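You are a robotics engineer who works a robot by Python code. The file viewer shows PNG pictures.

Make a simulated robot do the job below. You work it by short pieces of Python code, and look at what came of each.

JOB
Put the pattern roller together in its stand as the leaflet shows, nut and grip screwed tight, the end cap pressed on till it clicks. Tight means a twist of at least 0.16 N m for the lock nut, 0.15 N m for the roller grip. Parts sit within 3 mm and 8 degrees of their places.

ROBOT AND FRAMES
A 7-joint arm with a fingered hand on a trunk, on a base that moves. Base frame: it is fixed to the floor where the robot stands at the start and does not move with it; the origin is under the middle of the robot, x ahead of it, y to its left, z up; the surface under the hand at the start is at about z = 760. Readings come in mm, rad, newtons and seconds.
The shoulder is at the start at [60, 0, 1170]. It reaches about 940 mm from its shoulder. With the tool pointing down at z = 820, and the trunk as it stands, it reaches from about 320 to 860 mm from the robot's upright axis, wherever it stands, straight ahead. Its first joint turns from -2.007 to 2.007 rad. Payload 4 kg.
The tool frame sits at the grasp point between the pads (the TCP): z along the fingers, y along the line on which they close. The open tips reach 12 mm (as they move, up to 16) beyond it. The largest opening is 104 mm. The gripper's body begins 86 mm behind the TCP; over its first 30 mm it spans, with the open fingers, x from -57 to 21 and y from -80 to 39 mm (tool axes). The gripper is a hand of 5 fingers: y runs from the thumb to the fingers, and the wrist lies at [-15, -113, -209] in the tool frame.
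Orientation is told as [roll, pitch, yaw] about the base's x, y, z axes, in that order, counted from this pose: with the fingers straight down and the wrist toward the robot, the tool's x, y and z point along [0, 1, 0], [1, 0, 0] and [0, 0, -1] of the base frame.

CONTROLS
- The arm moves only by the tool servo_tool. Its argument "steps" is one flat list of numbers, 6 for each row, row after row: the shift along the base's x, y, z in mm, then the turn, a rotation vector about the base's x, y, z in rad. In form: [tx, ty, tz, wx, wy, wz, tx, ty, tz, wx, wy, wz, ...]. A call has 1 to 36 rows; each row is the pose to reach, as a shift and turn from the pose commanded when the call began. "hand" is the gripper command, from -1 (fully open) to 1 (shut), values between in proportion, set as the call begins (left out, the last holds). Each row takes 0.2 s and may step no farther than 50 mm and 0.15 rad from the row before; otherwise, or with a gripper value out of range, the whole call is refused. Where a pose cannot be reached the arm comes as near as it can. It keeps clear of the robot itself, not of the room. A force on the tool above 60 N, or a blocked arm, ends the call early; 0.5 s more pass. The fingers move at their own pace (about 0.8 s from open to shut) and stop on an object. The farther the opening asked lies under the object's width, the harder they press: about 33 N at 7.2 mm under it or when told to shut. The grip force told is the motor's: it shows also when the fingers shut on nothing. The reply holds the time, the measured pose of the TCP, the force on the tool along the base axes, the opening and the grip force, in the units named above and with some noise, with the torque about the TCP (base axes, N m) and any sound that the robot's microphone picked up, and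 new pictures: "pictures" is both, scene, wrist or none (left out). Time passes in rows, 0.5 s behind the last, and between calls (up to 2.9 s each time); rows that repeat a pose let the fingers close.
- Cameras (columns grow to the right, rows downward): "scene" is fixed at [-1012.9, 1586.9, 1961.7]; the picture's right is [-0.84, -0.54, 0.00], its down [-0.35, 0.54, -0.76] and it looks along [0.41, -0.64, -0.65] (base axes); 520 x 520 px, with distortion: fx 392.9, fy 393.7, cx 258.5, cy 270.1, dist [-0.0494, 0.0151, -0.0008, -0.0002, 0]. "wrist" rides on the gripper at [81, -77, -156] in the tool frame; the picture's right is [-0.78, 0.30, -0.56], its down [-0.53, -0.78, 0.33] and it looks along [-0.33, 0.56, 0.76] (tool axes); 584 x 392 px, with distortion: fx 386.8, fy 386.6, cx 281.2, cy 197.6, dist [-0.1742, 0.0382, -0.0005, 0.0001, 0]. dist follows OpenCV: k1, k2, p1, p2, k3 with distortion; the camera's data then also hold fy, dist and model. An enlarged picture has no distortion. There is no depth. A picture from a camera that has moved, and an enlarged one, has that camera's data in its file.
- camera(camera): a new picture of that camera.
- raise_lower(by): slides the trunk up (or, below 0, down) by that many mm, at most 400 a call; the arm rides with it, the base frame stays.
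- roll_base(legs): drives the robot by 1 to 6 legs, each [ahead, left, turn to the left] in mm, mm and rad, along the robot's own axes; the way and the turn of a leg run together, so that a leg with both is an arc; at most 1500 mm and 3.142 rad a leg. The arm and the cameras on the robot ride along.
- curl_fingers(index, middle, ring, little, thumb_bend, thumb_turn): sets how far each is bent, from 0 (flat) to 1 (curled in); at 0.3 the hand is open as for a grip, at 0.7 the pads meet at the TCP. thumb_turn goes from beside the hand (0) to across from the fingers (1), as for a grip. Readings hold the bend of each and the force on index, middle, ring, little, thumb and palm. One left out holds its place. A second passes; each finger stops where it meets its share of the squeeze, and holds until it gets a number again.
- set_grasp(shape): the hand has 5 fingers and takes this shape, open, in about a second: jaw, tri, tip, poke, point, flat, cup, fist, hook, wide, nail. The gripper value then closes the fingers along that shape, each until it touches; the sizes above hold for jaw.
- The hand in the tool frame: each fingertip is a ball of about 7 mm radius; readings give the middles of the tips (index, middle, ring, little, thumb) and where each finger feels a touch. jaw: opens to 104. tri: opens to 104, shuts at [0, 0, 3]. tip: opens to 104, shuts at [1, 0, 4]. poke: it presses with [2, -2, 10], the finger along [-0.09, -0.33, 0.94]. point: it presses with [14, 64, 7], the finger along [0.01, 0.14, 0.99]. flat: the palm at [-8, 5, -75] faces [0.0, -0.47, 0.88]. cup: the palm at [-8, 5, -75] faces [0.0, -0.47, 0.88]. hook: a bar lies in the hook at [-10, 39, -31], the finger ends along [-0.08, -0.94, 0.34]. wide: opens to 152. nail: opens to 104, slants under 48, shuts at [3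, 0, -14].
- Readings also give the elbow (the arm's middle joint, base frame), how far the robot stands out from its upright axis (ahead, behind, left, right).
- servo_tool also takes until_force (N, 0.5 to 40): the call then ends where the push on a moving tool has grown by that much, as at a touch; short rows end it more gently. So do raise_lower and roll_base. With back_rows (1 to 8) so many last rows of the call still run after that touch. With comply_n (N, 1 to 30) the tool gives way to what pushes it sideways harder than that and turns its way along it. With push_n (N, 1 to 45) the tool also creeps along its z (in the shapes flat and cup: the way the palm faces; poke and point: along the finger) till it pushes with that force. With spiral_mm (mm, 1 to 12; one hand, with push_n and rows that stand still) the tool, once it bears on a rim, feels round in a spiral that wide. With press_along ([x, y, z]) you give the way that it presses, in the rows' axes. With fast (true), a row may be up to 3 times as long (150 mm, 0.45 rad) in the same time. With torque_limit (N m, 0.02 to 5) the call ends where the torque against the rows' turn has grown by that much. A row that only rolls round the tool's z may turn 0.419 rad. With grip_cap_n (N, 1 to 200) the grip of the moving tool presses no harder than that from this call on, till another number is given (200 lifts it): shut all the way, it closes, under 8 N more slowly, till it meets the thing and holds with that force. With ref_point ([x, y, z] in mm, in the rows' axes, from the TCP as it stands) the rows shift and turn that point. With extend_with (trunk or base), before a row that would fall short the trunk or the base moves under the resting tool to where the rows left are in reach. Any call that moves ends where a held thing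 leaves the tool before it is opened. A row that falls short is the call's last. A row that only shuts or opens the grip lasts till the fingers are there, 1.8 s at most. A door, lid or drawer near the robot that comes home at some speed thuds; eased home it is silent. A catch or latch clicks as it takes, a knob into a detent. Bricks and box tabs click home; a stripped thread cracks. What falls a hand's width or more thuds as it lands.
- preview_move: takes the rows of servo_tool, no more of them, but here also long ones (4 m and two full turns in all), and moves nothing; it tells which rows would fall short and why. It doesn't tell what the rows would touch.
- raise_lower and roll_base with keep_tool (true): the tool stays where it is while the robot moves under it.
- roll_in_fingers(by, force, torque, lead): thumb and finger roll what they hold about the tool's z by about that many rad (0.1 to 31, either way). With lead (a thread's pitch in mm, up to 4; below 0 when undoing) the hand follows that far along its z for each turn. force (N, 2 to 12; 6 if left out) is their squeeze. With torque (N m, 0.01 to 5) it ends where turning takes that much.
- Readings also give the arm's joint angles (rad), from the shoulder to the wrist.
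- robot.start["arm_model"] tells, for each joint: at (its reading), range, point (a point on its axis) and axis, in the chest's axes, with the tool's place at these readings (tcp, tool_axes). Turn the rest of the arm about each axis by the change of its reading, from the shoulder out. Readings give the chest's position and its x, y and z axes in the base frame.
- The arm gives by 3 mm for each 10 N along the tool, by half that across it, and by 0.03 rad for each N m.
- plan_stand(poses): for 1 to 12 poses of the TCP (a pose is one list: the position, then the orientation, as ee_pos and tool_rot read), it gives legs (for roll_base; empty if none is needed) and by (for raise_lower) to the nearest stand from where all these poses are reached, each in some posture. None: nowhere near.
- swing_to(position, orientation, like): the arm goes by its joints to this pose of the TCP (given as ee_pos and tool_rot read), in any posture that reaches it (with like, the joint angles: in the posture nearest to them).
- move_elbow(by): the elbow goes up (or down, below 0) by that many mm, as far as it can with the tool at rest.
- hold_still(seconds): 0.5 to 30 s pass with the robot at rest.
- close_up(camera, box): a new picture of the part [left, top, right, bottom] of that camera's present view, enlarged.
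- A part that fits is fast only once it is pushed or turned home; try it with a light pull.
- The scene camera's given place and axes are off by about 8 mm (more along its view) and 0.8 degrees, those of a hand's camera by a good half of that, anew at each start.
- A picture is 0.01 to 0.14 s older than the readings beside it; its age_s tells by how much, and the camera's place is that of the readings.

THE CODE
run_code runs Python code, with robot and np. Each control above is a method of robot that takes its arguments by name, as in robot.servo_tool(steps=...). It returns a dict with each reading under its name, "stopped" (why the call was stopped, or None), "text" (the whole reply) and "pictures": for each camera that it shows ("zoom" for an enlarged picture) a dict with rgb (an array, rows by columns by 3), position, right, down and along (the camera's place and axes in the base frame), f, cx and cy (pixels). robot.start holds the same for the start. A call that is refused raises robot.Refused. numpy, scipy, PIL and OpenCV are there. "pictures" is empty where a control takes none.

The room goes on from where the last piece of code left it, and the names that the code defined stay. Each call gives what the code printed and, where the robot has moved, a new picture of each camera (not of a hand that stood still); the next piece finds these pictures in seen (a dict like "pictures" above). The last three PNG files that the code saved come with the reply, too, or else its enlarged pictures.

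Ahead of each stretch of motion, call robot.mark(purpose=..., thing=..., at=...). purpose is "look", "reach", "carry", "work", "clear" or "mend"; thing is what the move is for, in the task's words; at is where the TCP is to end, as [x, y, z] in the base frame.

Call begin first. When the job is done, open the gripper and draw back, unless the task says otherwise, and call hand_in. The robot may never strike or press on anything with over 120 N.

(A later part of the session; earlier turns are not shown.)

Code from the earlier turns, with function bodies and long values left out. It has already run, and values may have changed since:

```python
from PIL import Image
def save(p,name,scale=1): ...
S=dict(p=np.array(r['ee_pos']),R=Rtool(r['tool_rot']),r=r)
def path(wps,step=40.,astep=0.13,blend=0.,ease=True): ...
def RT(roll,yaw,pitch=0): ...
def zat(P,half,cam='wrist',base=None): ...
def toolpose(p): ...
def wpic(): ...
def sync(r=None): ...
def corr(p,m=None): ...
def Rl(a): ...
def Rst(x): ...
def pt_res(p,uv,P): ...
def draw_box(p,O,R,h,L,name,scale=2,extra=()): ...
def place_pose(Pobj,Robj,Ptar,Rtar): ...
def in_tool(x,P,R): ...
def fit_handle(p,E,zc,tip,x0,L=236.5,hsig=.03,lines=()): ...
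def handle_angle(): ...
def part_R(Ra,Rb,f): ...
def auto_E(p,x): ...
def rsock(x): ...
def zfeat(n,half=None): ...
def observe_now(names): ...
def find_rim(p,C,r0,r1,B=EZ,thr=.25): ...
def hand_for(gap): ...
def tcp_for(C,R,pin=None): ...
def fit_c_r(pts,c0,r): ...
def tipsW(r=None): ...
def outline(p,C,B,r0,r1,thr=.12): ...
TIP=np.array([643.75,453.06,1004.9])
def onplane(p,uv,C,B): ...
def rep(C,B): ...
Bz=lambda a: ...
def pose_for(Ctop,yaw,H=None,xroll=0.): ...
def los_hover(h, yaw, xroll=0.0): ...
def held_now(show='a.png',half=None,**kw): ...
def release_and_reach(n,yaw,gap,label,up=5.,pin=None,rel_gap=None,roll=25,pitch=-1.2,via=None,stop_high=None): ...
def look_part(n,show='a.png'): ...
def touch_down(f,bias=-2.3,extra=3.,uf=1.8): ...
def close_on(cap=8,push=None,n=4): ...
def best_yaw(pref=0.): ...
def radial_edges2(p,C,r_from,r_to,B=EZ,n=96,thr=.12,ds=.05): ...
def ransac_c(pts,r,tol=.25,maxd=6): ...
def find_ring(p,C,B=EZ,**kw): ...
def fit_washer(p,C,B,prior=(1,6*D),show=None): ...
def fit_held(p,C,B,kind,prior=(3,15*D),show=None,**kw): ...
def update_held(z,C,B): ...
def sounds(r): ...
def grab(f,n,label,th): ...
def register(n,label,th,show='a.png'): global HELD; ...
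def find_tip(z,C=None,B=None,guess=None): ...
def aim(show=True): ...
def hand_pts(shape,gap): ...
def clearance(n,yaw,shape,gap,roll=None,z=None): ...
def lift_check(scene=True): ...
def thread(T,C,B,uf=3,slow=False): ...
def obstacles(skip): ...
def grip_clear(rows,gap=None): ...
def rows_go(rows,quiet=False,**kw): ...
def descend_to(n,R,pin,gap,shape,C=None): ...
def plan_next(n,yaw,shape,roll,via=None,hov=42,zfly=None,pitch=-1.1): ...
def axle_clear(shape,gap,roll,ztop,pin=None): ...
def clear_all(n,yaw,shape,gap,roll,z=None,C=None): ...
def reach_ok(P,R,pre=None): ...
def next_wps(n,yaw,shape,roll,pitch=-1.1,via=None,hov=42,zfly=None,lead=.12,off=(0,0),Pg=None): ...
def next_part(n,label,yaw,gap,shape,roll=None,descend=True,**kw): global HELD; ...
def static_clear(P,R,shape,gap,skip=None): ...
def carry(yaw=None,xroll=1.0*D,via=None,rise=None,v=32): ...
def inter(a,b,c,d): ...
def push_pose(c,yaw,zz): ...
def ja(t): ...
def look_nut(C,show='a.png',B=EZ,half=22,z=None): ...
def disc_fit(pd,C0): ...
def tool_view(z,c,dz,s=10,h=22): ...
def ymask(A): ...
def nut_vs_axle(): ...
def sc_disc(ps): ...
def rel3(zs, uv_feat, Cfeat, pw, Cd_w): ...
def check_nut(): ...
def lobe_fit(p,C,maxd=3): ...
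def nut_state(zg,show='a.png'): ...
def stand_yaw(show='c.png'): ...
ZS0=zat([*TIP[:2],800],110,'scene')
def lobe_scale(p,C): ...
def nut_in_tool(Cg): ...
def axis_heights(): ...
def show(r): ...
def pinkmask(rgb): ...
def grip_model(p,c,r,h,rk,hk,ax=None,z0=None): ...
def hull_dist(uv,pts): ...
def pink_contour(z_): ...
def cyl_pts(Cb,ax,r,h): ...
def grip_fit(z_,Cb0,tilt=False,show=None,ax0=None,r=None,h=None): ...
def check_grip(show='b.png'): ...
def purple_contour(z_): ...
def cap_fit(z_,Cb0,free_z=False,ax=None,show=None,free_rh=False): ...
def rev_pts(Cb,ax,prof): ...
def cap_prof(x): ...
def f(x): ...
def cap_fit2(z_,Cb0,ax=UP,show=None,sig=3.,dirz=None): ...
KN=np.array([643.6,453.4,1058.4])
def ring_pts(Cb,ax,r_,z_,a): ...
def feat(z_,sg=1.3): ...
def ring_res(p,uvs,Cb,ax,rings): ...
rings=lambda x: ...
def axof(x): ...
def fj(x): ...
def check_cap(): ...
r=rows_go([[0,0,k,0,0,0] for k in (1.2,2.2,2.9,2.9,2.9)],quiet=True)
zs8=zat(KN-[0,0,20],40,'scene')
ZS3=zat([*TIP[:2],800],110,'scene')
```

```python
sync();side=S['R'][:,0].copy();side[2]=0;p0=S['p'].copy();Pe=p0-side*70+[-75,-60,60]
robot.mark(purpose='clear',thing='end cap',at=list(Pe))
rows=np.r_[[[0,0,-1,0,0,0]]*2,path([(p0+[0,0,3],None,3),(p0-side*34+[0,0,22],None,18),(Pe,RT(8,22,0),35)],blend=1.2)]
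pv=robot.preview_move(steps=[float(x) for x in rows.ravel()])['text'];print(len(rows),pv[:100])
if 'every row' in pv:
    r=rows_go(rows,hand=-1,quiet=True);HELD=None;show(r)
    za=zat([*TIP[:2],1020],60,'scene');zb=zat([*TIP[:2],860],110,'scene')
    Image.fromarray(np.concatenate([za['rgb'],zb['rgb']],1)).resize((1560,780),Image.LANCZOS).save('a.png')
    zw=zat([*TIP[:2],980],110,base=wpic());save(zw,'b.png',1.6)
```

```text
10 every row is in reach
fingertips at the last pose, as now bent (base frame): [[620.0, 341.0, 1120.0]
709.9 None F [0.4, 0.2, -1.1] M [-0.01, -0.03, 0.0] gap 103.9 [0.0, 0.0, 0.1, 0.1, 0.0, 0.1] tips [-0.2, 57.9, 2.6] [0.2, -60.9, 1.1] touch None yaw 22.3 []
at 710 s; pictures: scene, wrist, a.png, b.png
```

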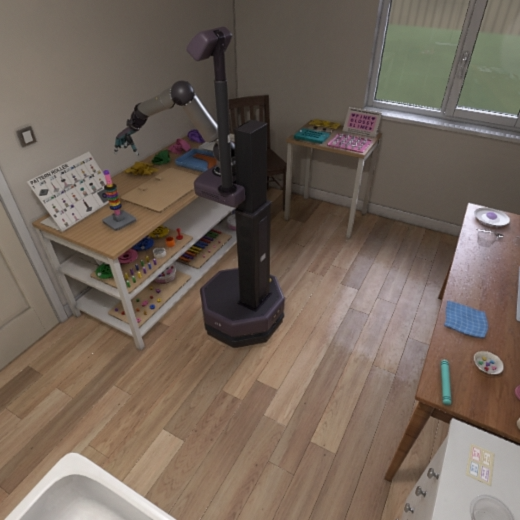

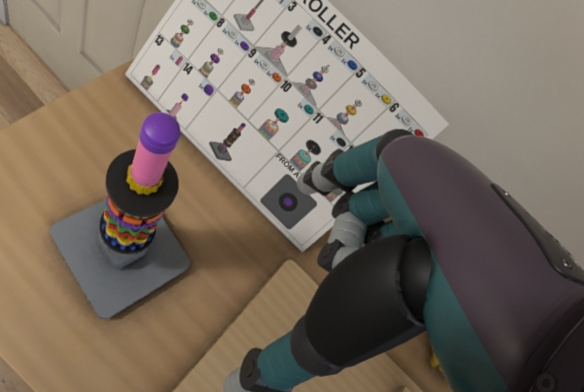

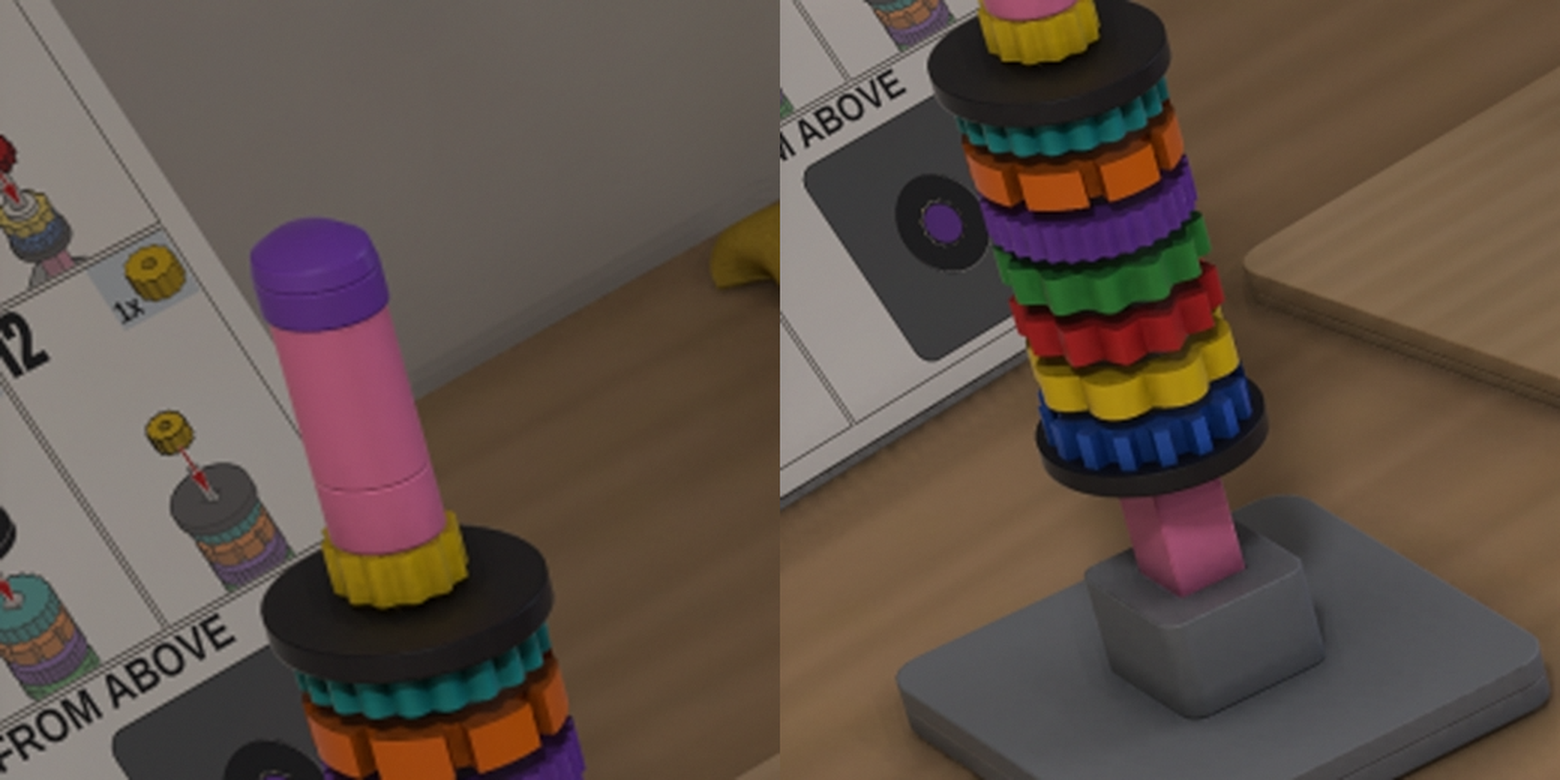

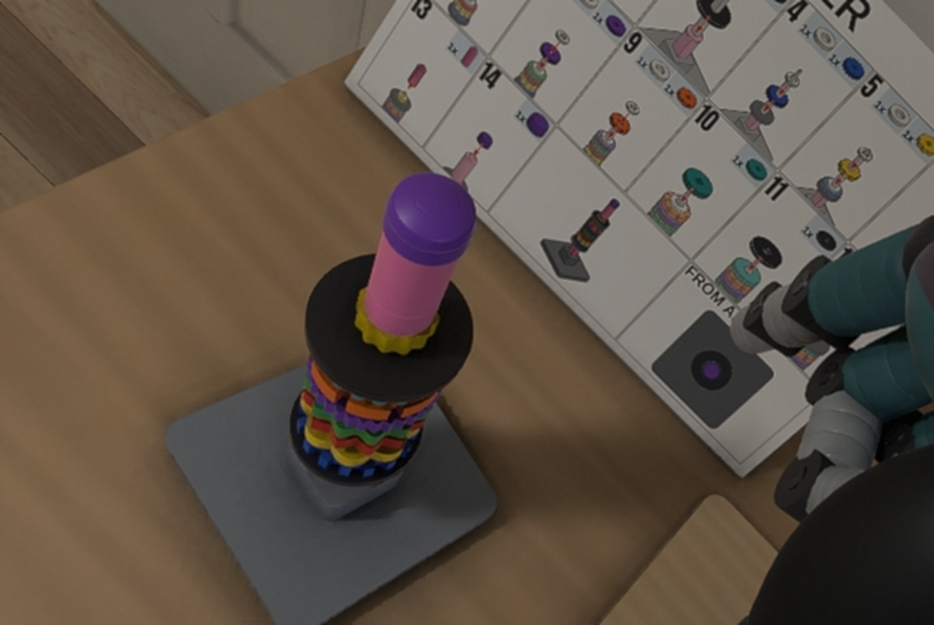

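Request:
hand_in()

```text
Handed in.
```

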